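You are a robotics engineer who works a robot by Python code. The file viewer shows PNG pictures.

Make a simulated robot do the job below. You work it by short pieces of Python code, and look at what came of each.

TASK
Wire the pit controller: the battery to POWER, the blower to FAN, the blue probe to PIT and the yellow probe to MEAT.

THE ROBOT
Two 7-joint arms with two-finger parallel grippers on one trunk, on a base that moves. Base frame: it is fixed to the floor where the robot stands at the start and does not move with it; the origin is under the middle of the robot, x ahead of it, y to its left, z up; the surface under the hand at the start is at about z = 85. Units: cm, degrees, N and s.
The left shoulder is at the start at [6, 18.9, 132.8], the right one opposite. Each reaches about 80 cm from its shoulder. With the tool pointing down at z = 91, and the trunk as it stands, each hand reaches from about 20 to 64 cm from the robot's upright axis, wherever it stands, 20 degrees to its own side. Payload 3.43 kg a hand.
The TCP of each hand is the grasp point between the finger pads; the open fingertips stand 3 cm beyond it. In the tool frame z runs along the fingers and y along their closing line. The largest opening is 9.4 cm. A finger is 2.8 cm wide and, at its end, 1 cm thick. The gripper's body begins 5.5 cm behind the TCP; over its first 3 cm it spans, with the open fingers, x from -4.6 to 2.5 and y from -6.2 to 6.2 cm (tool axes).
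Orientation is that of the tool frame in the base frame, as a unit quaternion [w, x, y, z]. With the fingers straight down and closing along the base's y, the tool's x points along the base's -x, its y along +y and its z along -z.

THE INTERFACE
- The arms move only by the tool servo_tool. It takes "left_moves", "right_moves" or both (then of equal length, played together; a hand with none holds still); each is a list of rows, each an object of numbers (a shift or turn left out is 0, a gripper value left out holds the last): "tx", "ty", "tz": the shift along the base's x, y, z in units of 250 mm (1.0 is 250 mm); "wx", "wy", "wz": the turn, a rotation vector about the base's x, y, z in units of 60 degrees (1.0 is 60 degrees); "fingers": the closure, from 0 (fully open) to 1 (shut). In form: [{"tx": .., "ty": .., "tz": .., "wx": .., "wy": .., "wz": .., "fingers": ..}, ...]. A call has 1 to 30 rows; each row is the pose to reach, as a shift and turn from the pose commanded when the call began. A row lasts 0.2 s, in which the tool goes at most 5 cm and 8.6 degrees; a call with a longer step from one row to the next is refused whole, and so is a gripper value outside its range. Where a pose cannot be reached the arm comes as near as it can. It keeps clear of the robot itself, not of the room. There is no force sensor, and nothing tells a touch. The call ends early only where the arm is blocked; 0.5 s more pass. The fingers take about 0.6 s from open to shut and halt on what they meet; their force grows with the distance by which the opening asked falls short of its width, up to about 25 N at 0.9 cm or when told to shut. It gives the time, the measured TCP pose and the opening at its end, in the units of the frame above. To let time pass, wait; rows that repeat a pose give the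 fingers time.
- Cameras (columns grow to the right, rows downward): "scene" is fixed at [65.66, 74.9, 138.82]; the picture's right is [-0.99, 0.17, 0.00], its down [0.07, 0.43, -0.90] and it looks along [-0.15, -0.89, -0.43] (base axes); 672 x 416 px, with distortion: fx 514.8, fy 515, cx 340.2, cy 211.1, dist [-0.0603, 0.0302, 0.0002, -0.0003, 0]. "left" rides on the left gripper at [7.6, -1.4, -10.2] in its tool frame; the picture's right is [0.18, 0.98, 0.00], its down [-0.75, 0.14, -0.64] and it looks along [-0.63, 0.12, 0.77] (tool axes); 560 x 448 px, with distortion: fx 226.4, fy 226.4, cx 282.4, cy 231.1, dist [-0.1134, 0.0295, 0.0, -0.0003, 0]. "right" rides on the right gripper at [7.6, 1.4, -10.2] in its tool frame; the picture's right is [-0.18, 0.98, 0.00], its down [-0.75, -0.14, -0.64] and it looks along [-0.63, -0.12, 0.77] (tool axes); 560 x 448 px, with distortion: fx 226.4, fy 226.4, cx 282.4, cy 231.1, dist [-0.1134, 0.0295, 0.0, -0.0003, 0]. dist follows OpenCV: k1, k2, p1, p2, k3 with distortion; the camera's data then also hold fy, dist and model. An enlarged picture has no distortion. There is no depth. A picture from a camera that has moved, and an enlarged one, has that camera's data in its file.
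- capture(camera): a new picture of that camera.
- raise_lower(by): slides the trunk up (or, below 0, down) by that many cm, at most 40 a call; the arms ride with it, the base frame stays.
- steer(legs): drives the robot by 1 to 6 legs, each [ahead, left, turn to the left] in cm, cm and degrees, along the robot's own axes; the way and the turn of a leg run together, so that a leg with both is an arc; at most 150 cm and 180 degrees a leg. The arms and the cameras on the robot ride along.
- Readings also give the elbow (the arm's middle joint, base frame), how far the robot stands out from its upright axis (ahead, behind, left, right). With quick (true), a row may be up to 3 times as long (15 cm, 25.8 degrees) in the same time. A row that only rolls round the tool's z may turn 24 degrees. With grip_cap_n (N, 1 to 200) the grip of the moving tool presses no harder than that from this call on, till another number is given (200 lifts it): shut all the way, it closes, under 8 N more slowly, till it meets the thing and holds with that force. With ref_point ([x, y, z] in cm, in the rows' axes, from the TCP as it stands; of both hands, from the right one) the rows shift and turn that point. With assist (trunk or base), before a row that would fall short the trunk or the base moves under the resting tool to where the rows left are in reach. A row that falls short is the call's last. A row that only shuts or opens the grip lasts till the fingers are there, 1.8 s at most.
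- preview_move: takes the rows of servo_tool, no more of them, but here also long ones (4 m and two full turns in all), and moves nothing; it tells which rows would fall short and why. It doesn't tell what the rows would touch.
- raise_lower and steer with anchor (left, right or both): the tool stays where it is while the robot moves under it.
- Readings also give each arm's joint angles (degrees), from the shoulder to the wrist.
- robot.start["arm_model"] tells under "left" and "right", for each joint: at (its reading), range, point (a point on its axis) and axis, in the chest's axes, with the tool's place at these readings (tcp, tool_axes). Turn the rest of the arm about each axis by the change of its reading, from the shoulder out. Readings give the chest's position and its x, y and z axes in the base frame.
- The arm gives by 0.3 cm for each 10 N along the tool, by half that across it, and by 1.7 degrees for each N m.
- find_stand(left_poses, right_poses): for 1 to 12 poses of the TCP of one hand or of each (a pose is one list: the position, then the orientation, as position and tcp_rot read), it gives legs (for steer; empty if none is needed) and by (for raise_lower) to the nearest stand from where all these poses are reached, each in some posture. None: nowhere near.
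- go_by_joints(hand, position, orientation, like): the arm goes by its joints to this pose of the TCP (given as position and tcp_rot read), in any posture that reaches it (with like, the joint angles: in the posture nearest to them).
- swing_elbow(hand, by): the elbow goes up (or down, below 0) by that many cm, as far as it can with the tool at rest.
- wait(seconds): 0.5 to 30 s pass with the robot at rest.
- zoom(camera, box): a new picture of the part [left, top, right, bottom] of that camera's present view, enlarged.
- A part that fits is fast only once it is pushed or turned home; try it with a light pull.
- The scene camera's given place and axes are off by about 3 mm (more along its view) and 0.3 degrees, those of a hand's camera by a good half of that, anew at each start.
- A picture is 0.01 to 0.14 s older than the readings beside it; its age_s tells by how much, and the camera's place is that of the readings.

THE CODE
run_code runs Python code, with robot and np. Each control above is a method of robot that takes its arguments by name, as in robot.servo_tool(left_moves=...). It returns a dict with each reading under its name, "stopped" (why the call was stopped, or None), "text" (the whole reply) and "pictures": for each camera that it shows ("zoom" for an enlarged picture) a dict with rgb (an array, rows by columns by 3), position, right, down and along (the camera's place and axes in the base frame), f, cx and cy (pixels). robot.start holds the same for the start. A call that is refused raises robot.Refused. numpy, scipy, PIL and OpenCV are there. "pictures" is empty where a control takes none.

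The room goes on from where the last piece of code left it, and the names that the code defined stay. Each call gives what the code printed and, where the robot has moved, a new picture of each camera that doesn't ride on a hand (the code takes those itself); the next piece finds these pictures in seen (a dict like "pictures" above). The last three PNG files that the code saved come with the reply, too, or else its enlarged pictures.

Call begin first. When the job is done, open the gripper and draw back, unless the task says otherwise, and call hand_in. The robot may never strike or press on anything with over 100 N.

Request:
begin()

```text
The code runs in /workdir/runs/start0.
clock: 0.0
left_position: [38.17, 34.52, 113.96]
left_tcp_rot: [0.0, 0.0, 1.0, 0.0]
left_width: 9.42
left_joint angles: [26.0, 19.4, 26.9, 103.6, 0.0, 30.1, -26.0]
left_elbow: [23.23, 27.13, 156.12]
right_position: [33.72, -23.89, 119.58]
right_tcp_rot: [-0.001, 0.0, 1.0, -0.001]
right_width: 9.38
right_joint angles: [10.4, 6.0, 18.0, 125.4, 0.0, 30.6, -10.4]
right_elbow: [17.05, -20.87, 161.66]
trunk travel left (down, up): [-90.0, 9.0]
robot x, y, heading: [0.04, 0.17, -0.1]
stands out: [43.6, 23.0, 40.8, 30.1]
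chest position: [0.24, 0.2, 132.7]
chest axes: [[1.0, 0.0, -0.0012], [0.0, 1.0, -0.0003], [0.0012, 0.0003, 1.0]]
at 0 s; pictures: scene
```

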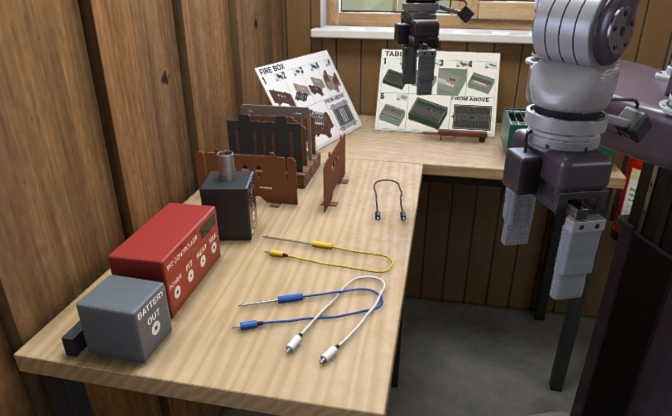

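```python
from PIL import Image
import cv2, json
print(robot.start.keys())
print(robot.start['arm_model'])
def save(p,name):
    Image.fromarray(p['rgb']).save(name)
r=robot.zoom(camera='scene',box=[50,140,290,380]); save(r['pictures']['zoom'],'z1.png')
print({k:v for k,v in r['pictures']['zoom'].items() if k!='rgb'}, r['pictures']['zoom']['rgb'].shape)
r=robot.zoom(camera='scene',box=[220,160,440,380]); save(r['pictures']['zoom'],'z2.png')
r=robot.capture(camera='left'); save(r['pictures']['left'],'l.png')
print({k:v for k,v in r['pictures']['left'].items() if k!='rgb'})
print(r['text'])
```

```text
dict_keys(['stopped', 'text', 'clock', 'left_position', 'left_tcp_rot', 'left_width', 'left_joint angles', 'left_elbow', 'right_position', 'right_tcp_rot', 'right_width', 'right_joint angles', 'right_elbow', 'trunk travel left (down, up)', 'robot x, y, heading', 'stands out', 'chest position', 'chest axes', 'pictures', 'arm_model'])
{'left': {'at': [26.02, 19.39, 26.9, 103.57, 0.0, 30.14, -26.03], 'range': [[-129.0, 129.0], [-18.0, 155.0], [-26.0, 95.0], [2.0, 147.0], [-164.0, 164.0], [-115.0, 55.0], [-172.0, 172.0]], 'point': [[5.85, 18.84, -9.95], [5.84, 18.84, 0.05], [10.56, 21.15, 15.04], [23.01, 27.23, 23.51], [29.62, 30.46, 17.78], [37.94, 34.51, 1.88], [37.95, 34.51, -5.12]], 'axis': [[-0.0012, -0.0003, 1.0], [-0.4387, 0.8986, -0.0002], [-0.4387, 0.8986, -0.0002], [-0.4387, 0.8986, -0.0002], [-0.4522, -0.2205, 0.8642], [-0.4387, 0.8986, -0.0002], [-0.0012, -0.0004, 1.0]], 'slides': [False, False, False, False, False, False, False], 'tcp': [37.96, 34.52, -18.62], 'tool_axes': [[-1.0, 0.0001, -0.0012], [0.0001, 1.0, 0.0004], [0.0012, 0.0004, -1.0]]}, 'right': {'at': [10.38, 6.02, 18.02, 125.35, -0.01, 30.61, -10.37], 'range': [[-129.0, 129.0], [-18.0, 155.0], [-26.0, 95.0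], [2.0, 147.0], [-164.0, 164.0], [-115.0, 55.0], [-172.0, 172.0]], 'point': [[5.85, -18.92, -9.96], [5.84, -18.93, 0.04], [7.46, -19.23, 15.83], [16.92, -20.97, 28.93], [24.2, -22.3, 23.25], [33.43, -23.98, 7.43], [33.44, -23.98, 0.43]], 'axis': [[0.0012, 0.0003, -1.0], [0.1801, 0.9836, 0.0005], [0.1801, 0.9836, 0.0005], [0.1801, 0.9836, 0.0005], [0.5019, -0.0914, -0.8601], [0.1801, 0.9837, 0.0005], [0.0012, 0.0003, -1.0]], 'slides': [False, False, False, False, False, False, False], 'tcp': [33.45, -23.98, -13.07], 'tool_axes': [[-1.0, 0.0, -0.0012], [0.0, 1.0, 0.0003], [0.0012, 0.0003, -1.0]]}}
{'position': array([ 65.66,  74.9 , 138.82]), 'right': array([-0.9859,  0.1672,  0.    ]), 'down': array([ 0.0721,  0.4254, -0.9021]), 'along': array([-0.1508, -0.8894, -0.4314]), 'f': 875.2, 'cx': 595.2, 'cy': 122.9, 'age_s': 0.093} (416, 672, 3)
{'position': array([ 30.8 ,  33.13, 124.13]), 'right': array([-1.844e-01,  9.828e-01, -4.000e-04]), 'down': array([0.7538, 0.1416, 0.6417]), 'along': array([ 0.6307,  0.118 , -0.767 ]), 'f': 226.4, 'cx': 282.4, 'cy': 231.1, 'fy': 226.4, 'dist': array([-0.1134,  0.0295,  0.    , -0.0003,  0.    ]), 'model': 'radial', 'age_s': 0.019}
taken
at 0 s; pictures: z1.png, z2.png, l.png
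```

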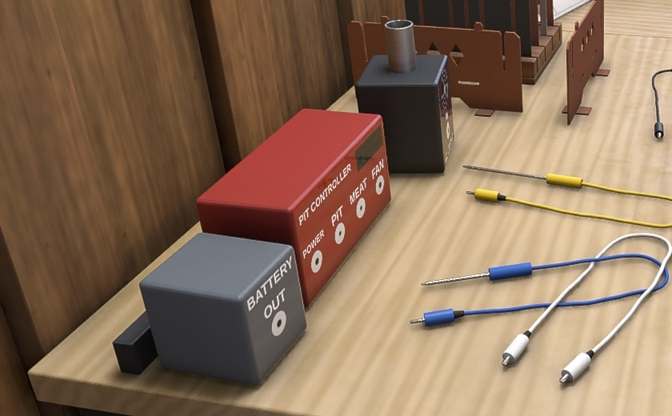

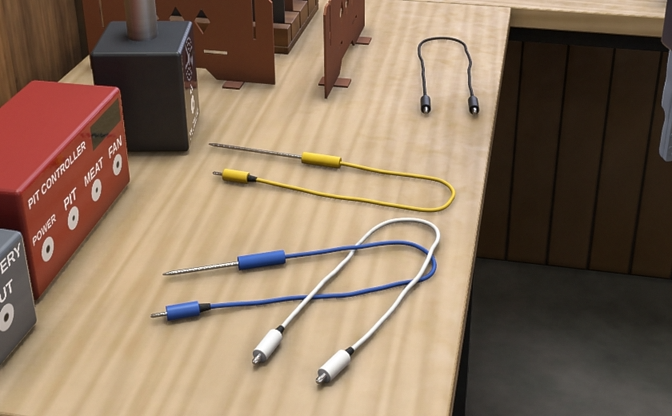

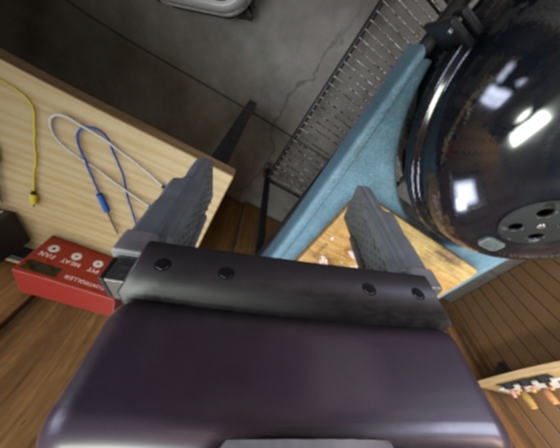

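```python
from scipy.spatial.transform import Rotation as Rot
np.set_printoptions(precision=2,suppress=True,linewidth=150)
def ray(p,u,v):
    x=(u-p['cx'])/p['f']; y=(v-p['cy'])/p.get('fy',p['f'])
    if 'dist' in p and p['dist'] is not None:
        K=np.array([[p['f'],0,p['cx']],[0,p.get('fy',p['f']),p['cy']],[0,0,1.]])
        xy=cv2.undistortPointsIter(np.array([[[u,v]]],float),K,np.array(p['dist'],float),None,None,(cv2.TERM_CRITERIA_COUNT|cv2.TERM_CRITERIA_EPS,50,1e-9))[0,0]
        x,y=xy
    d=np.array(p['right'])*x+np.array(p['down'])*y+np.array(p['along'])
    return np.array(p['position'],float),d/np.linalg.norm(d)
def onz(p,u,v,z):
    o,d=ray(p,u,v); return o+d*(z-o[2])/d[2]
def proj(p,P):
    q=np.array(P,float)-p['position']
    c=np.array([q@p['right'],q@p['down'],q@p['along']])
    x,y=c[0]/c[2],c[1]/c[2]
    if 'dist' in p and p['dist'] is not None:
        k1,k2,p1,p2,k3=p['dist']; r2=x*x+y*y; k=1+k1*r2+k2*r2*r2+k3*r2**3
        x,y=x*k+2*p1*x*y+p2*(r2+2*x*x), y*k+p1*(r2+2*y*y)+2*p2*x*y
    return np.array([p['cx']+p['f']*x,p['cy']+p.get('fy',p['f'])*y])
def tri(obs):
    A=np.zeros((3,3));b=np.zeros(3);rs=[]
    for p,u,v in obs:
        o,d=ray(p,u,v);M=np.eye(3)-np.outer(d,d);A+=M;b+=M@o;rs.append((o,M))
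    X=np.linalg.solve(A,b)
    return X,np.array([np.linalg.norm(M@(X-o)) for o,M in rs])
S0=robot.start['pictures']['scene']
for n,(u,v) in dict(tabFR=(385,415),tabNL=(15,357),tabedge=(422,165),wp1=(294,343),wp2=(329,353),bluep=(248,325),yelp=(278,254),bk1=(377,215),bk2=(404,215),batFL=(143,363),batFR=(171,333),ctlL=(170,314),ctlR=(220,264),blow=(251,240),blowb=(215,239)).items():
    print(n,onz(S0,u,v,85))
r=robot.capture(camera='right'); save(r['pictures']['right'],'r.png')
r=robot.zoom(camera='scene',box=[130,210,240,350]); save(r['pictures']['zoom'],'z1.png')
r=robot.zoom(camera='scene',box=[190,140,300,250]); save(r['pictures']['zoom'],'z2.png')
```

```text
tabFR [51.48 27.   85.  ]
tabNL [105.04   6.98  85.  ]
tabedge [ 17.4  -63.45  85.  ]
wp1 [62.14 10.4  85.  ]
wp2 [57.02 13.63 85.  ]
bluep [69.29  4.63 85.  ]
yelp [ 62.95 -17.96  85.  ]
bk1 [ 38.55 -32.46  85.  ]
bk2 [ 32.19 -31.38  85.  ]
batFL [85.09 11.37 85.  ]
batFR [81.75  4.74 85.  ]
ctlL [82.54 -0.54 85.  ]
ctlR [ 74.66 -15.9   85.  ]
blow [ 68.38 -24.96  85.  ]
blowb [ 76.16 -26.72  85.  ]
at 0 s; pictures: r.png, z1.png, z2.png
```

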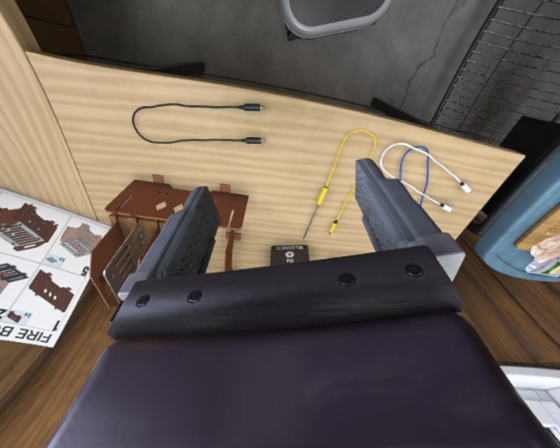

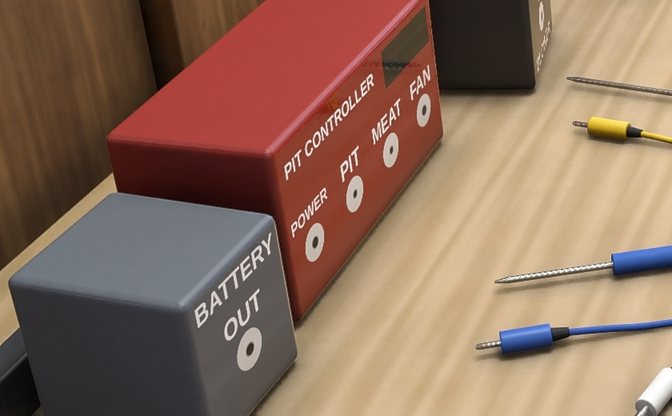

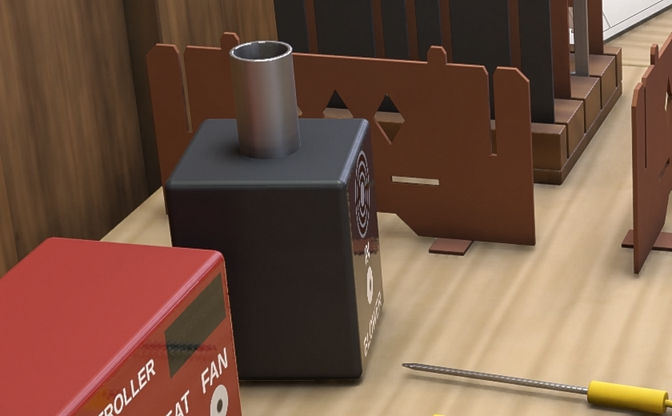

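```python
ST={'r':robot.start}
def upd(r):
    ST['r']=r; return r
def q2R(q): return Rot.from_quat([q[1],q[2],q[3],q[0]])
def R2q(R):
    q=R.as_quat(); return [q[3],q[0],q[1],q[2]]
def pose(h):
    r=ST['r']; return np.array(r[h+'_position'],float), q2R(r[h+'_tcp_rot'])
RD=q2R([0,0,1,0])
def Rtool(yaw,pitch=0,roll=0):
    # yaw: heading of camera's look; pitch>0: fingers tilt forward
    return Rot.from_euler('z',yaw,degrees=True)*Rot.from_euler('y',-pitch,degrees=True)*Rot.from_euler('x',roll,degrees=True)*RD
CMD={h:pose(h) for h in ('left','right')}
def rows_to(h,P,R,step=3.5,astep=7,fingers=None,nmin=1):
    p0,R0=CMD[h]
    d=np.array(P,float)-p0; w=(R*R0.inv()).as_rotvec(degrees=True)
    n=max(nmin,int(np.ceil(max(np.linalg.norm(d)/step,np.linalg.norm(w)/astep))))
    rows=[]
    for i in range(1,n+1):
        s=i/n
        row=dict(tx=d[0]*s/25,ty=d[1]*s/25,tz=d[2]*s/25,wx=w[0]*s/60,wy=w[1]*s/60,wz=w[2]*s/60)
        if fingers is not None: row['fingers']=fingers
        rows.append({k:float(v) for k,v in row.items()})
    return rows
def show(h):
    r=ST['r']; p,R=pose(h)
    e=(R*RD.inv()).as_euler('ZYX',degrees=True)
    print(h,'p',p,'yaw/pitch/roll',np.array([e[0],-e[1],e[2]]),'w',r[h+'_width'],'j',r[h+'_joint angles'],'stopped',r['stopped'])
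def move(h,P=None,R=None,step=3.5,astep=7,fingers=None,nmin=1,verbose=True,**kw):
    if P is None: P=CMD[h][0]
    if R is None: R=CMD[h][1]
    P=np.array(P,float)
    rows=rows_to(h,P,R,step,astep,fingers,nmin)
    assert len(rows)<=30,len(rows)
    r=upd(robot.servo_tool(**{h+'_moves':rows},**kw))
    p,Rm=pose(h)
    err=np.linalg.norm(p-P); ae=(Rm*R.inv()).magnitude()*57.3
    if r['stopped'] or err>0.6 or ae>2:
        print('!!',r['text']); CMD[h]=(p,Rm)
    else: CMD[h]=(P,R)
    if verbose: show(h)
    return r
def cap(c,name=None):
    p=robot.capture(camera=c)['pictures'][c]
    if name: save(p,name)
    return p
def zoom(c,box,name=None):
    p=robot.zoom(camera=c,box=[int(b) for b in box])['pictures']['zoom']
    if name: save(p,name)
    return p
R0pic=cap('right'); L0pic=cap('left')
rows=rows_to('left',[36,30,118],Rtool(0,-50))
print(robot.preview_move(left_moves=rows)['text'])
print(robot.find_stand(right_poses=[[76,-5,91]+R2q(Rtool(-27)),[82,10,91]+R2q(Rtool(-27)),[66,-28,91]+R2q(Rtool(-15))])['text'])
print(robot.find_stand(left_poses=[[76,-5,91]+R2q(Rtool(-27)),[82,10,91]+R2q(Rtool(-27))])['text'])
for z in (0,10,20,30): print(z,onz(R0pic,310,38,z),onz(R0pic,385,12,z),onz(L0pic,240,15,z),onz(L0pic,170,5,z))
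```

```text
left hand would fall short: row 4, 5, 6, 7, 8 (row 4: joint 6 at its end (1 is at the shoulder); short by 0.5 cm and 3.0 degrees; no clear posture reaches the last pose from here; it does with the base 0.0 cm ahead and -10.0 to the left; it does with the tool turned by [7.0, 11.0, -8.0] degrees about the base axes; with assist the robot looks for a place from which the rows are in reach)
legs: [[30.0, 7.5, 0.0], [0.0, 0.0, 15.0]]
by: -10.0
legs: [[30.0, -7.5, 0.0]]
by: -10.0
0 [22.19 -8.87  0.  ] [18.23 24.76  0.  ] [20.21 13.07  0.  ] [ 21.77 -15.8    0.  ]
10 [22.49 -9.91 10.  ] [18.84 21.13 10.  ] [21.06 14.69 10.  ] [ 22.49 -11.86  10.  ]
20 [ 22.8  -10.95  20.  ] [19.45 17.5  20.  ] [21.91 16.3  20.  ] [23.22 -7.91 20.  ]
30 [ 23.1 -12.   30. ] [20.06 13.86 30.  ] [22.77 17.92 30.  ] [23.95 -3.97 30.  ]
at 0 s; pictures: scene
```

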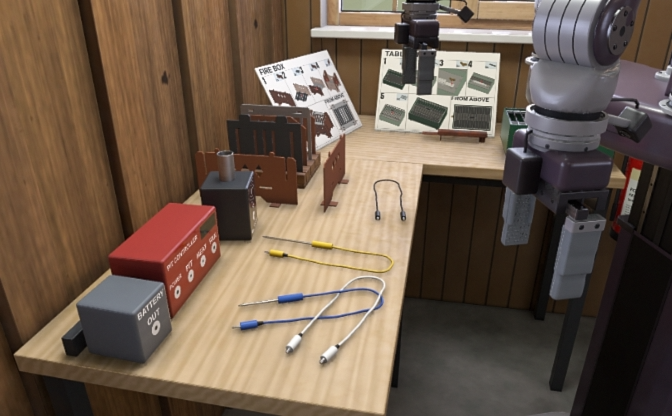

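```python
move('left',[38,34.5,118],Rtool(0,-20))
a=cap('left','a.png')
move('left',[38,34.5,118],Rtool(-110,0))
b=cap('left','b.png')
print(ST['r']['text'])
```

```text
!! clock: 2.8
left_position: [37.95, 34.41, 117.54]
left_tcp_rot: [-0.15, 0.0, 0.989, 0.002]
left_width: 9.42
left_joint angles: [22.3, 29.3, 14.5, 97.3, -8.2, 55.3, -16.7]
left_elbow: [25.82, 26.79, 155.88]
left hand out of reach, approached as far as the arm can: row 3 (row 3: joint 6 at its end (1 is at the shoulder); short by 0.5 cm and 3.0 degrees)
right_position: [33.76, -23.87, 119.54]
right_tcp_rot: [-0.001, 0.0, 1.0, -0.001]
right_width: 9.38
right_joint angles: [10.3, 4.0, 22.4, 122.9, -0.1, 30.7, -10.3]
right_elbow: [16.7, -21.08, 161.62]
left joints allow a turn about the tool's z of: [150.0, -190.0]
trunk travel left (down, up): [-90.0, 9.0]
robot x, y, heading: [0.04, 0.17, -0.1]
stands out: [49.4, 23.0, 40.7, 30.1]
chest position: [0.12, -0.02, 133.12]
chest axes: [[1.0, 0.0, -0.0015], [0.0, 1.0, -0.0003], [0.0015, 0.0003, 1.0]]
left p [ 37.95  34.41 117.54] yaw/pitch/roll [  0.04 -17.25   0.24] w 9.42 j [22.3, 29.3, 14.5, 97.3, -8.2, 55.3, -16.7] stopped None
left p [ 37.91  34.71 118.03] yaw/pitch/roll [-110.11   -0.29   -0.22] w 9.42 j [26.0, 18.8, 17.3, 109.4, -0.5, 34.4, -135.6] stopped None
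clock: 6.4
left_position: [37.91, 34.71, 118.03]
left_tcp_rot: [-0.003, 0.82, 0.573, 0.001]
left_width: 9.42
left_joint angles: [26.0, 18.8, 17.3, 109.4, -0.5, 34.4, -135.6]
left_elbow: [21.37, 26.46, 159.18]
right_position: [33.76, -23.87, 119.54]
right_tcp_rot: [-0.001, 0.0, 1.0, -0.001]
right_width: 9.38
right_joint angles: [10.3, 4.1, 22.4, 122.8, -0.1, 30.7, -10.3]
right_elbow: [17.22, -20.9, 161.79]
left joints allow a turn about the tool's z of: [30.0, -300.0]
trunk travel left (down, up): [-90.3, 8.7]
robot x, y, heading: [0.04, 0.17, -0.1]
stands out: [44.3, 23.0, 44.7, 30.1]
chest position: [0.09, -0.01, 133.12]
chest axes: [[1.0, 0.0, -0.0012], [0.0, 1.0, -0.0004], [0.0012, 0.0004, 1.0]]
at 6 s; pictures: scene, a.png, b.png
```

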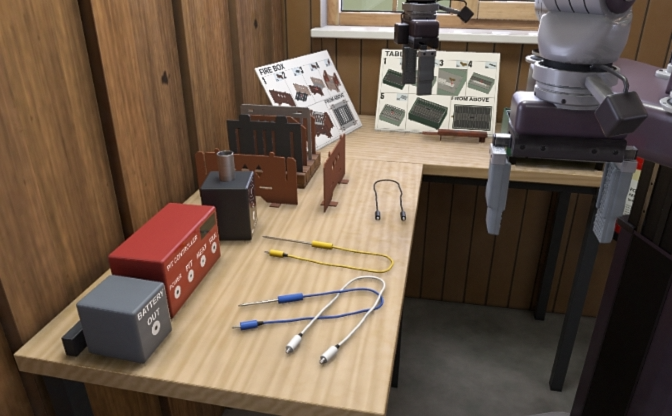

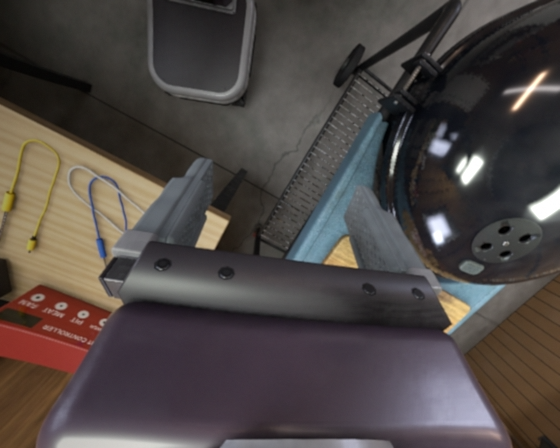

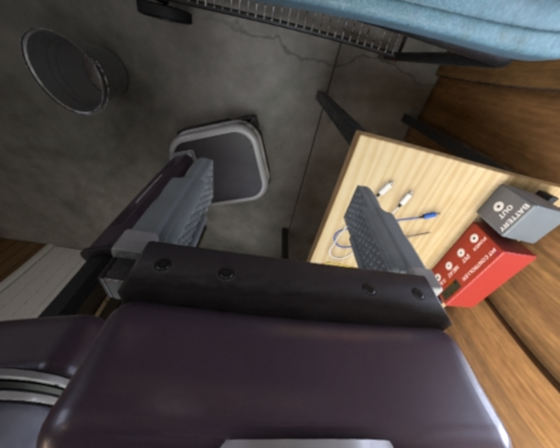

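```python
print('leg1',onz(a,244,173,0),onz(b,320,95,0),onz(L0pic,252,103,0),onz(R0pic,375,101,0), tri([(a,244,173),(b,320,95)]))
print('leg2',onz(a,90,87,0),onz(b,285,230,0),onz(R0pic,203,67,0),tri([(a,90,87),(b,285,230),(R0pic,203,67)]))
print('corner',tri([(a,230,218),(b,359,131),(R0pic,524,156)]))
print('base FL',tri([(a,238,99),(b,249,122)]),'base FR',tri([(a,162,90),(b,265,194)]))
for z in (20,): print([onz(a,u,v,z) for u,v in [(150,50),(165,92),(230,103),(250,80),(255,10),(190,3),(235,12)]])
print('edge',onz(R0pic,28,52,85),onz(R0pic,280,92,85),onz(R0pic,524,156,85))
print('grill',onz(a,345,70,5),onz(a,258,230,5),onz(a,380,112,80),onz(a,290,255,80))
```

```text
leg1 [54.67 22.42  0.  ] [54.98 22.34  0.  ] [53.95 22.04  0.  ] [54.43 21.64  0.  ] (array([54.96, 22.27, -0.97]), array([0.15, 0.15]))
leg2 [ 22.81 -60.95   0.  ] [ 23.49 -62.     0.  ] [ 23.58 -61.22   0.  ] (array([ 23.36, -60.91,   0.77]), array([0.65, 0.44, 0.25]))
corner (array([51.58, 27.77, 84.06]), array([0.68, 0.36, 0.48]))
base FL (array([17.39, 15.44,  2.78]), array([0.69, 0.69])) base FR (array([24.6 , -2.67, 48.51]), array([0.06, 0.06]))
[array([  7.04, -20.62,  20.  ]), array([ 22.01, -13.97,  20.  ]), array([22.25, 14.24, 20.  ]), array([11.79, 21.51, 20.  ]), array([-13.78,  19.87,  20.  ]), array([-11.41,  -5.32,  20.  ]), array([-11.65,  12.21,  20.  ])]
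edge [ 17.23 -63.63  85.  ] [ 31.67 -23.89  85.  ] [51.59 27.   85.  ]
grill [-4.78 64.6   5.  ] [85.64 34.86  5.  ] [24.38 54.79 80.  ] [59.9  42.48 80.  ]
at 6 s; pictures: none, as the robot has not moved
```

```python
def sync():
    for h in ('left','right'): CMD[h]=pose(h)
move('left',[36,26,118],Rtool(0,0))
r=upd(robot.steer(legs=[[14,5.0,0],[0,0,-20.8]])); sync()
print(r['text'])
a=cap('left','a.png'); b=cap('right','b.png')
```

```text
left p [ 36.    26.17 118.01] yaw/pitch/roll [ 0.11 -0.34  0.11] w 9.42 j [13.4, 11.0, 21.0, 118.2, -0.3, 30.0, -13.0] stopped None
clock: 12.7
left_position: [56.89, 16.69, 117.98]
left_tcp_rot: [-0.002, 0.178, 0.984, 0.001]
left_width: 9.42
left_joint angles: [13.5, 11.1, 21.0, 118.2, -0.2, 30.0, -13.3]
left_elbow: [40.82, 18.75, 160.33]
right_position: [37.15, -29.39, 119.53]
right_tcp_rot: [-0.001, 0.18, 0.984, 0.0]
right_width: 9.38
right_joint angles: [10.4, 4.1, 22.4, 122.8, -0.1, 30.8, -10.3]
right_elbow: [22.77, -20.63, 161.67]
trunk travel left (down, up): [-90.3, 8.7]
robot x, y, heading: [13.87, 4.83, -20.6]
stands out: [41.0, 24.5, 32.3, 30.1]
chest position: [14.15, 4.98, 132.98]
chest axes: [[0.9357, -0.3529, -0.0009], [0.3529, 0.9357, -0.0002], [0.001, -0.0001, 1.0]]
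at 13 s; pictures: scene, a.png, b.png
```

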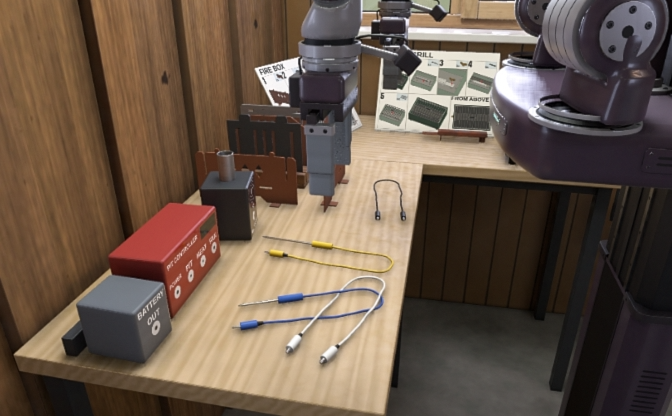

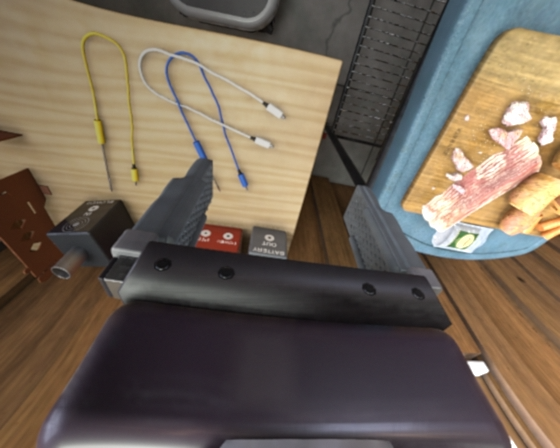

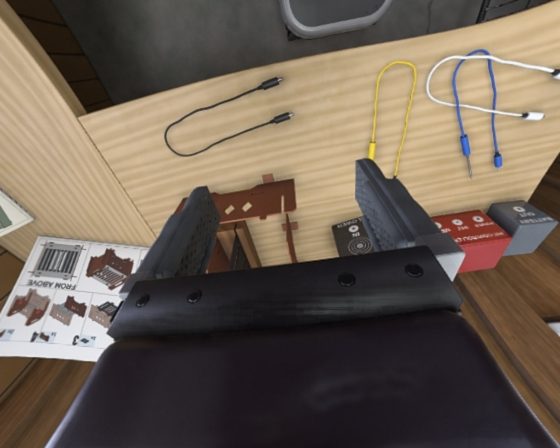

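```python
r=upd(robot.steer(legs=[[11,0,0]])); sync()
print(r['text'])
Y0=-20.8
nv=np.array([np.cos(np.radians(Y0)),np.sin(np.radians(Y0)),0]); tv=np.array([-nv[1],nv[0],0])
def NT(n,t,z): return nv*n+tv*t+np.array([0,0,z])
def toNT(P): return np.array([P@nv,P@tv,P[2]])
move('left',NT(62,26,108),Rtool(Y0,15))
a=cap('left','a.png')
```

```text
clock: 14.6
left_position: [67.3, 12.74, 118.05]
left_tcp_rot: [-0.002, 0.178, 0.984, 0.001]
left_width: 9.42
left_joint angles: [13.5, 10.9, 21.0, 118.4, -0.2, 30.0, -13.4]
left_elbow: [50.8, 14.65, 160.51]
right_position: [47.51, -33.2, 119.59]
right_tcp_rot: [-0.002, 0.179, 0.984, 0.0]
right_width: 9.38
right_joint angles: [10.4, 3.9, 22.4, 123.0, -0.1, 30.8, -10.3]
right_elbow: [32.95, -24.65, 161.72]
trunk travel left (down, up): [-90.3, 8.7]
robot x, y, heading: [23.99, 1.28, -20.7]
stands out: [41.1, 25.4, 32.3, 30.1]
chest position: [24.61, 1.01, 133.18]
chest axes: [[0.9358, -0.3526, -0.002], [0.3526, 0.9358, -0.0001], [0.0019, -0.0006, 1.0]]
left p [ 67.13   2.24 107.91] yaw/pitch/roll [-20.8   14.86  -0.08] w 9.42 j [-5.3, 24.5, 29.6, 118.7, 9.5, -7.7, -4.5] stopped None
at 17 s; pictures: scene, a.png
```

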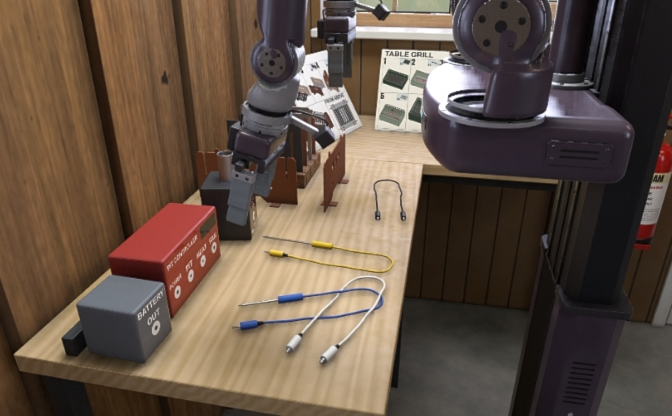

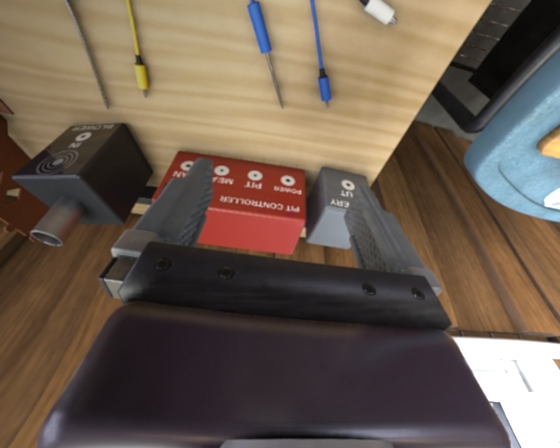

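```python
VIEWS=[]
def zoomP(c,P,half=30,name=None,base=None):
    base=base or cap(c)
    u,v=proj(base,P)
    W,H=(672,416) if c=='scene' else (560,448)
    hw=half*W/H; hh=half
    l=min(max(0,u-hw),W-2*hw); t=min(max(0,v-hh),H-2*hh)
    z=zoom(c,[round(l),round(t),round(l+2*hw),round(t+2*hh)],name)
    if c!='scene':
        z['tcp']=pose(c)
    return z
print(toNT(tri([(a,287,181),(S0,178,292)])[0]),tri([(a,287,181),(S0,178,292)]))
print(toNT(tri([(a,255,176),(S0,191,279)])[0]),tri([(a,255,176),(S0,191,279)]))
print(toNT(tri([(a,221,171),(S0,202,261)])[0]),tri([(a,221,171),(S0,202,261)]))
print(toNT(tri([(a,348,186),(S0,157,327)])[0]),tri([(a,348,186),(S0,157,327)]))
print(toNT(tri([(a,84,136),(S0,252,217)])[0]),tri([(a,84,136),(S0,252,217)]))
move('left',NT(66,23,98),Rtool(Y0,15))
a=cap('left','a.png')
z1=zoom('left',[200,110,350,230],'z1.png')
```

```text
[75.37 28.32 89.44] (array([80.51, -0.29, 89.44]), array([0.06, 0.06]))
[75.58 23.39 89.  ] (array([78.96, -4.98, 89.  ]), array([0.11, 0.11]))
[75.59 18.25 89.47] (array([77.14, -9.78, 89.47]), array([0.15, 0.15]))
[74.08 37.69 89.56] (array([82.64,  8.93, 89.56]), array([0.04, 0.04]))
[72.89 -1.31 89.34] (array([ 67.68, -27.11,  89.34]), array([0.18, 0.18]))
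left p [69.8  -1.94 97.94] yaw/pitch/roll [-20.8   14.86  -0.08] w 9.42 j [-9.8, 46.8, 30.0, 100.1, 11.8, -11.8, -2.3] stopped None
at 19 s; pictures: scene, a.png, z1.png
```

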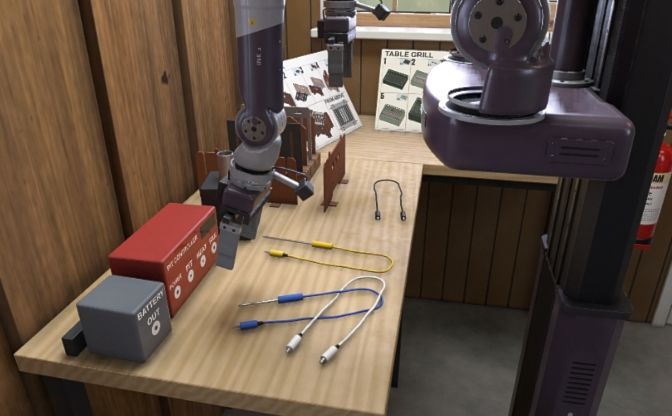

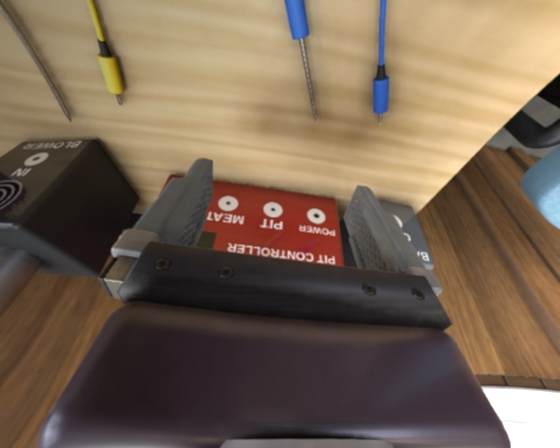

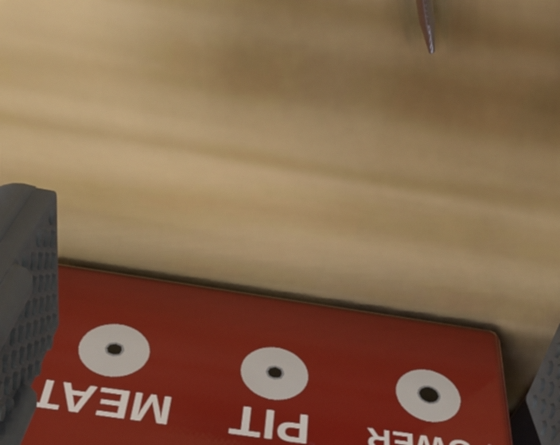

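```python
SOCK={'POWER':NT(75.5,28.3,89.4),'PIT':NT(75.55,23.3,89.4),'MEAT':NT(75.6,18.3,89.4),'FAN':NT(75.65,13.3,89.4),'OUT':NT(74.1,37.7,89.5),'IN':NT(72.9,-1.3,89.4)}
def ring(z,P):
    im=z['rgb'].astype(np.float32)
    g=cv2.GaussianBlur(im[...,1:].min(2),(0,0),1.2)
    u,v=proj(z,P); dist=np.linalg.norm(P-z['position']); rp=1.0*z['f']/dist
    H,W=g.shape
    yy,xx=np.mgrid[:H,:W]; m=(xx-u)**2+(yy-v)**2<(1.8*rp)**2
    if m.sum()<100: return None
    th,_=cv2.threshold(g[m].astype(np.uint8),0,255,cv2.THRESH_OTSU)
    bw=(g>th).astype(np.uint8)
    cs,hier=cv2.findContours(bw,cv2.RETR_CCOMP,cv2.CHAIN_APPROX_NONE)
    best=None
    for i,c in enumerate(cs):
        if hier[0][i][3]!=-1 or len(c)<40: continue
        e=cv2.fitEllipse(c); (cx,cy),(a1,a2),an=e
        if not(1.5*rp<max(a1,a2)<3.2*rp): continue
        A=cv2.contourArea(c); 
        if abs(A/(np.pi*a1*a2/4)-1)>0.03: continue
        pts=c[:,0,:].astype(float)-[cx,cy]; t=np.radians(an)
        q=pts@np.array([[np.cos(t),-np.sin(t)],[np.sin(t),np.cos(t)]]); rr=np.hypot(q[:,0]/(a1/2),q[:,1]/(a2/2))
        if rr.std()>0.03: continue
        d=np.hypot(cx-u,cy-v)
        if d<1.5*rp and (best is None or d<best['d']):
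            holes=[cs[j] for j in range(len(cs)) if hier[0][j][3]==i and len(cs[j])>8]
            he=cv2.fitEllipse(max(holes,key=len)) if holes else None
            best=dict(d=d,c=(cx,cy),e=e,pts=c[:,0,:].astype(float),hole=he)
    return best
OBS=[]
def look(c,names,tag=''):
    base=cap(c); tiles=[]
    for n in names:
        u,v=proj(base,SOCK[n])
        if not(20<u<base['rgb'].shape[1]-20 and 15<v<base['rgb'].shape[0]-15): continue
        z=zoomP(c,SOCK[n],half=37 if c!='scene' else 34,base=base)
        rg=ring(z,SOCK[n])
        if rg:
            OBS.append(dict(n=n,cam=c,z={k:v for k,v in z.items() if k!='rgb'},rg=rg))
            print(' ',n,np.array(rg['c']),'pred',proj(z,SOCK[n]),'axes',np.array(rg['e'][1]),'hole ratio',None if rg['hole'] is None else round(max(rg['hole'][1])/max(rg['e'][1]),3))
        else: print(' ',n,'none')
    return base
look('left',SOCK)
look('scene',SOCK)
move('left',NT(66,33,97),Rtool(Y0,25)); a=look('left',SOCK); save(a,'a.png')
move('left',NT(70,35,101),Rtool(Y0+5,5)); a=look('left',SOCK)
move('left',NT(66,15,96),Rtool(Y0,25)); a=look('left',SOCK); save(a,'b.png')
```

```text
POWER [277.3  212.37] pred [274.89 225.84] axes [ 81.41 110.55] hole ratio 0.318
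  PIT [283.26 210.86] pred [281.57 223.93] axes [ 85.67 113.1 ] hole ratio 0.224
  MEAT [286.42 210.66] pred [285.5  223.28] axes [ 85.5  116.86] hole ratio 0.225
  FAN none
  OUT none
  IN none
  POWER [334.33 206.02] pred [335.81 208.34] axes [35.26 79.58] hole ratio 0.31
  PIT [336.28 204.27] pred [335.55 209.16] axes [32.02 75.12] hole ratio 0.221
  MEAT [339.54 199.68] pred [337.28 206.52] axes [29.65 71.79] hole ratio 0.216
  FAN [342.87 196.84] pred [339.13 205.4 ] axes [26.73 67.47] hole ratio 0.315
  OUT [330.73 210.73] pred [338.73 209.18] axes [44.24 89.83] hole ratio 0.334
  IN none
left p [73.53  7.52 96.89] yaw/pitch/roll [-20.63  25.04  -0.14] w 9.42 j [8.9, 46.6, 37.0, 100.6, -7.9, -29.2, -1.1] stopped None
  POWER [304.45 202.7 ] pred [285.59 227.69] axes [ 97.61 119.93] hole ratio 0.316
  PIT none
  MEAT [310.39 206.06] pred [293.1 228.1] axes [ 86.88 123.54] hole ratio 0.225
  FAN none
  OUT [282.36 197.01] pred [275.9  224.63] axes [ 93.87 118.66] hole ratio 0.337
left p [ 77.89   7.8  101.07] yaw/pitch/roll [-16.22   5.12  -0.2 ] w 9.42 j [9.0, 58.6, 3.5, 101.6, 3.0, 11.2, -7.4] stopped None
  POWER none
  PIT [316.4 234.9] pred [291.83 233.33] axes [ 60.   127.84] hole ratio 0.225
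  MEAT none
  FAN none
  OUT [291.58 228.91] pred [277.42 226.  ] axes [ 58.48 115.9 ] hole ratio 0.338
left p [66.99 -9.49 95.97] yaw/pitch/roll [-21.1   24.54  -0.01] w 9.42 j [-25.0, 60.9, 15.4, 107.1, 21.9, -27.8, 3.1] stopped None
  POWER none
  PIT none
  MEAT [269.55 200.99] pred [277.84 221.99] axes [ 97.78 116.51] hole ratio 0.228
  FAN [274.07 203.5 ] pred [283.67 224.28] axes [100.78 119.9 ] hole ratio 0.317
  OUT [254.18 199.51] pred [271.04 220.18] axes [ 61.93 103.76] hole ratio 0.335
  IN [279.11 211.18] pred [286.23 227.07] axes [ 78.76 133.78] hole ratio 0.315
at 23 s; pictures: scene, a.png, b.png
```

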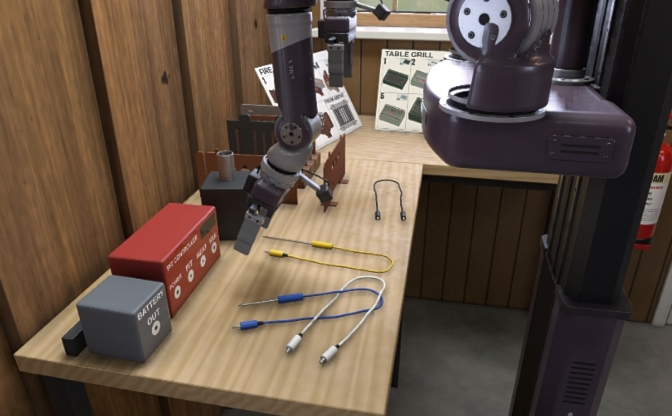

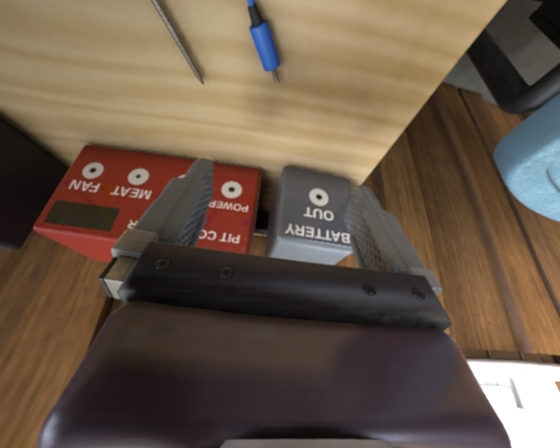

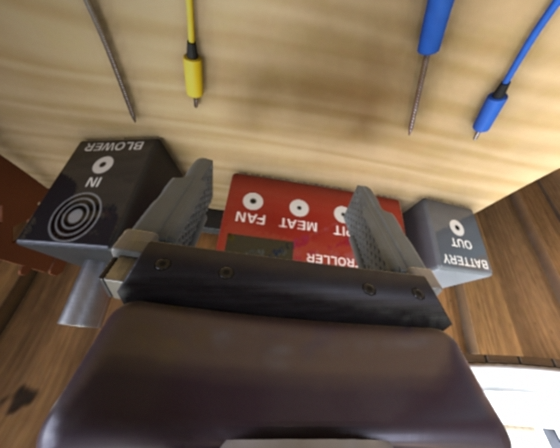

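```python
move('left',NT(68,21,100),Rtool(Y0+25,10)); a=look('left',SOCK)
move('left',NT(68,27,100),Rtool(Y0-25,10)); a=look('left',SOCK)
move('left',NT(58,33,104),Rtool(Y0,10)); a=look('left',SOCK); save(a,'a.png')
z1=zoomP('left',[62.1,10.4,85.6],half=40,name='z1.png')
z2=zoomP('left',[69.3,4.6,85.6],half=40,name='z2.png')
```

```text
left p [71.01 -4.41 99.86] yaw/pitch/roll [ 4.25 10.    0.09] w 9.42 j [-14.1, 66.7, -11.6, 115.6, 102.2, -6.4, -63.8] stopped None
  POWER [278.01 204.97] pred [279.1 222.2] axes [ 59.01 104.77] hole ratio 0.318
  PIT [280.57 207.95] pred [283.66 226.61] axes [ 67.8  114.36] hole ratio 0.227
  MEAT none
  FAN [283.37 208.29] pred [292.13 229.46] axes [ 76.41 144.  ] hole ratio 0.316
  OUT none
left p [ 73.21   1.09 100.02] yaw/pitch/roll [-46.07  10.02  -0.1 ] w 9.42 j [-0.2, 31.9, 49.3, 80.7, 25.6, 9.9, -50.2] stopped None
  POWER [291.23 212.97] pred [276.98 224.33] axes [ 74.13 116.33] hole ratio 0.314
  PIT [293.76 212.76] pred [280.43 222.79] axes [ 69.57 110.32] hole ratio 0.223
  MEAT [299.72 217.8 ] pred [287.34 226.43] axes [ 62.59 105.43] hole ratio 0.227
  FAN none
  OUT [268.65 226.59] pred [267.4  231.92] axes [ 70.3  133.21] hole ratio 0.335
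  IN [304.8  220.52] pred [289.16 224.64] axes [19.01 91.98] hole ratio 0.274
left p [ 65.9   10.26 103.92] yaw/pitch/roll [-21.18  10.26   0.05] w 9.42 j [9.5, 3.6, 68.6, 95.5, 38.0, 2.8, -47.9] stopped None
  POWER [295.48 205.38] pred [284.65 221.63] axes [61.26 83.71] hole ratio 0.314
  PIT none
  MEAT none
  FAN [296.53 211.77] pred [291.7  226.52] axes [51.93 88.76] hole ratio 0.325
  OUT [284.86 205.3 ] pred [279.21 221.33] axes [59.02 83.03] hole ratio 0.339
  IN none
at 29 s; pictures: scene, a.png, z1.png, z2.png
```

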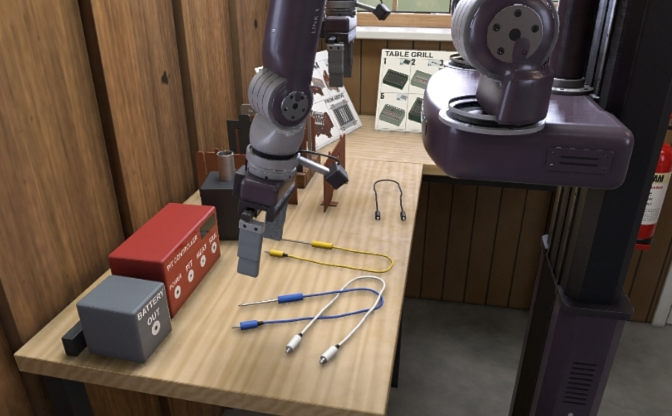

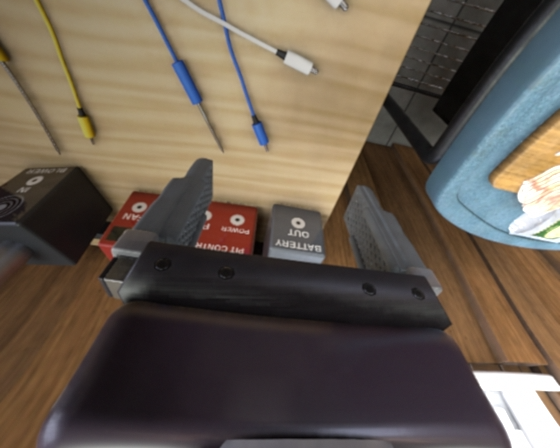

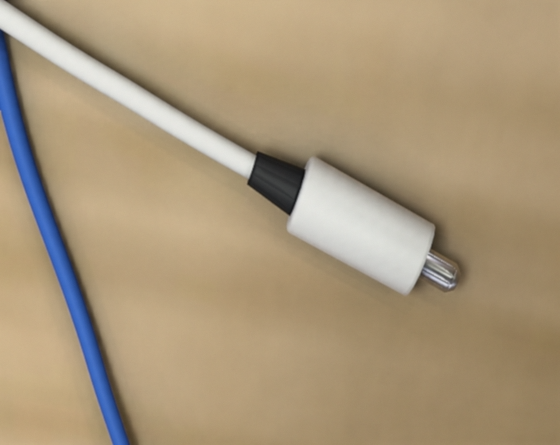

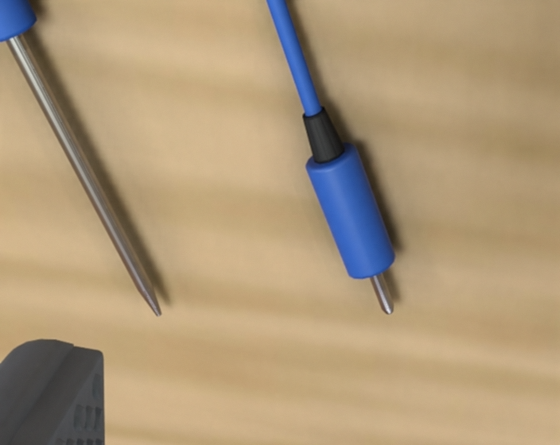

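```python
move('left',NT(52,35,110),Rtool(Y0,0))
move('right',NT(50,-15,106),Rtool(Y0,0))
b=cap('right','b.png')
z1=zoomP('right',[38.5,-32.5,85.6],half=40,name='z1.png')
move('right',NT(60,-2,104),Rtool(Y0,10)); b=look('right',SOCK)
move('right',NT(63,-1,97),Rtool(Y0,22)); b=look('right',SOCK)
move('right',NT(66,6,98),Rtool(Y0+20,15)); b=look('right',SOCK); save(b,'c.png')
```

```text
left p [ 61.01  14.22 110.02] yaw/pitch/roll [-20.87  -0.09  -0.13] w 9.42 j [15.4, 33.9, -3.0, 147.1, 8.5, 2.1, -24.0] stopped None
right p [ 41.15 -31.82 106.03] yaw/pitch/roll [-20.62  -0.11  -0.02] w 9.38 j [15.4, 24.5, 27.8, 133.2, 0.1, -5.5, -15.5] stopped None
right p [ 55.07 -23.24 104.09] yaw/pitch/roll [-20.91   9.72  -0.19] w 9.38 j [-14.2, 34.8, 22.2, 121.2, 18.7, -8.1, -4.2] stopped None
  POWER none
  PIT none
  MEAT [246.63 234.19] pred [266.43 231.24] axes [53.1  93.86] hole ratio 0.223
  FAN none
  IN [235.8  236.12] pred [277.41 228.13] axes [59.82 90.64] hole ratio 0.323
right p [ 58.37 -23.32  97.01] yaw/pitch/roll [-20.91  21.92   0.06] w 9.38 j [-16.7, 46.4, 31.2, 109.6, 13.1, -29.0, 4.4] stopped None
  POWER none
  PIT none
  MEAT none
  FAN none
  IN [228.79 230.99] pred [277.55 226.6 ] axes [ 89.23 114.72] hole ratio 0.319
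right p [ 63.67 -17.78  98.  ] yaw/pitch/roll [-0.42 15.06 -0.29] w 9.38 j [-22.3, 48.9, 23.5, 100.8, 5.8, -8.5, -3.7] stopped None
  POWER none
  PIT none
  MEAT none
  FAN [238.22 223.87] pred [274.71 223.39] axes [ 78.86 108.61] hole ratio 0.318
  OUT none
  IN none
at 36 s; pictures: scene, b.png, z1.png, c.png
```

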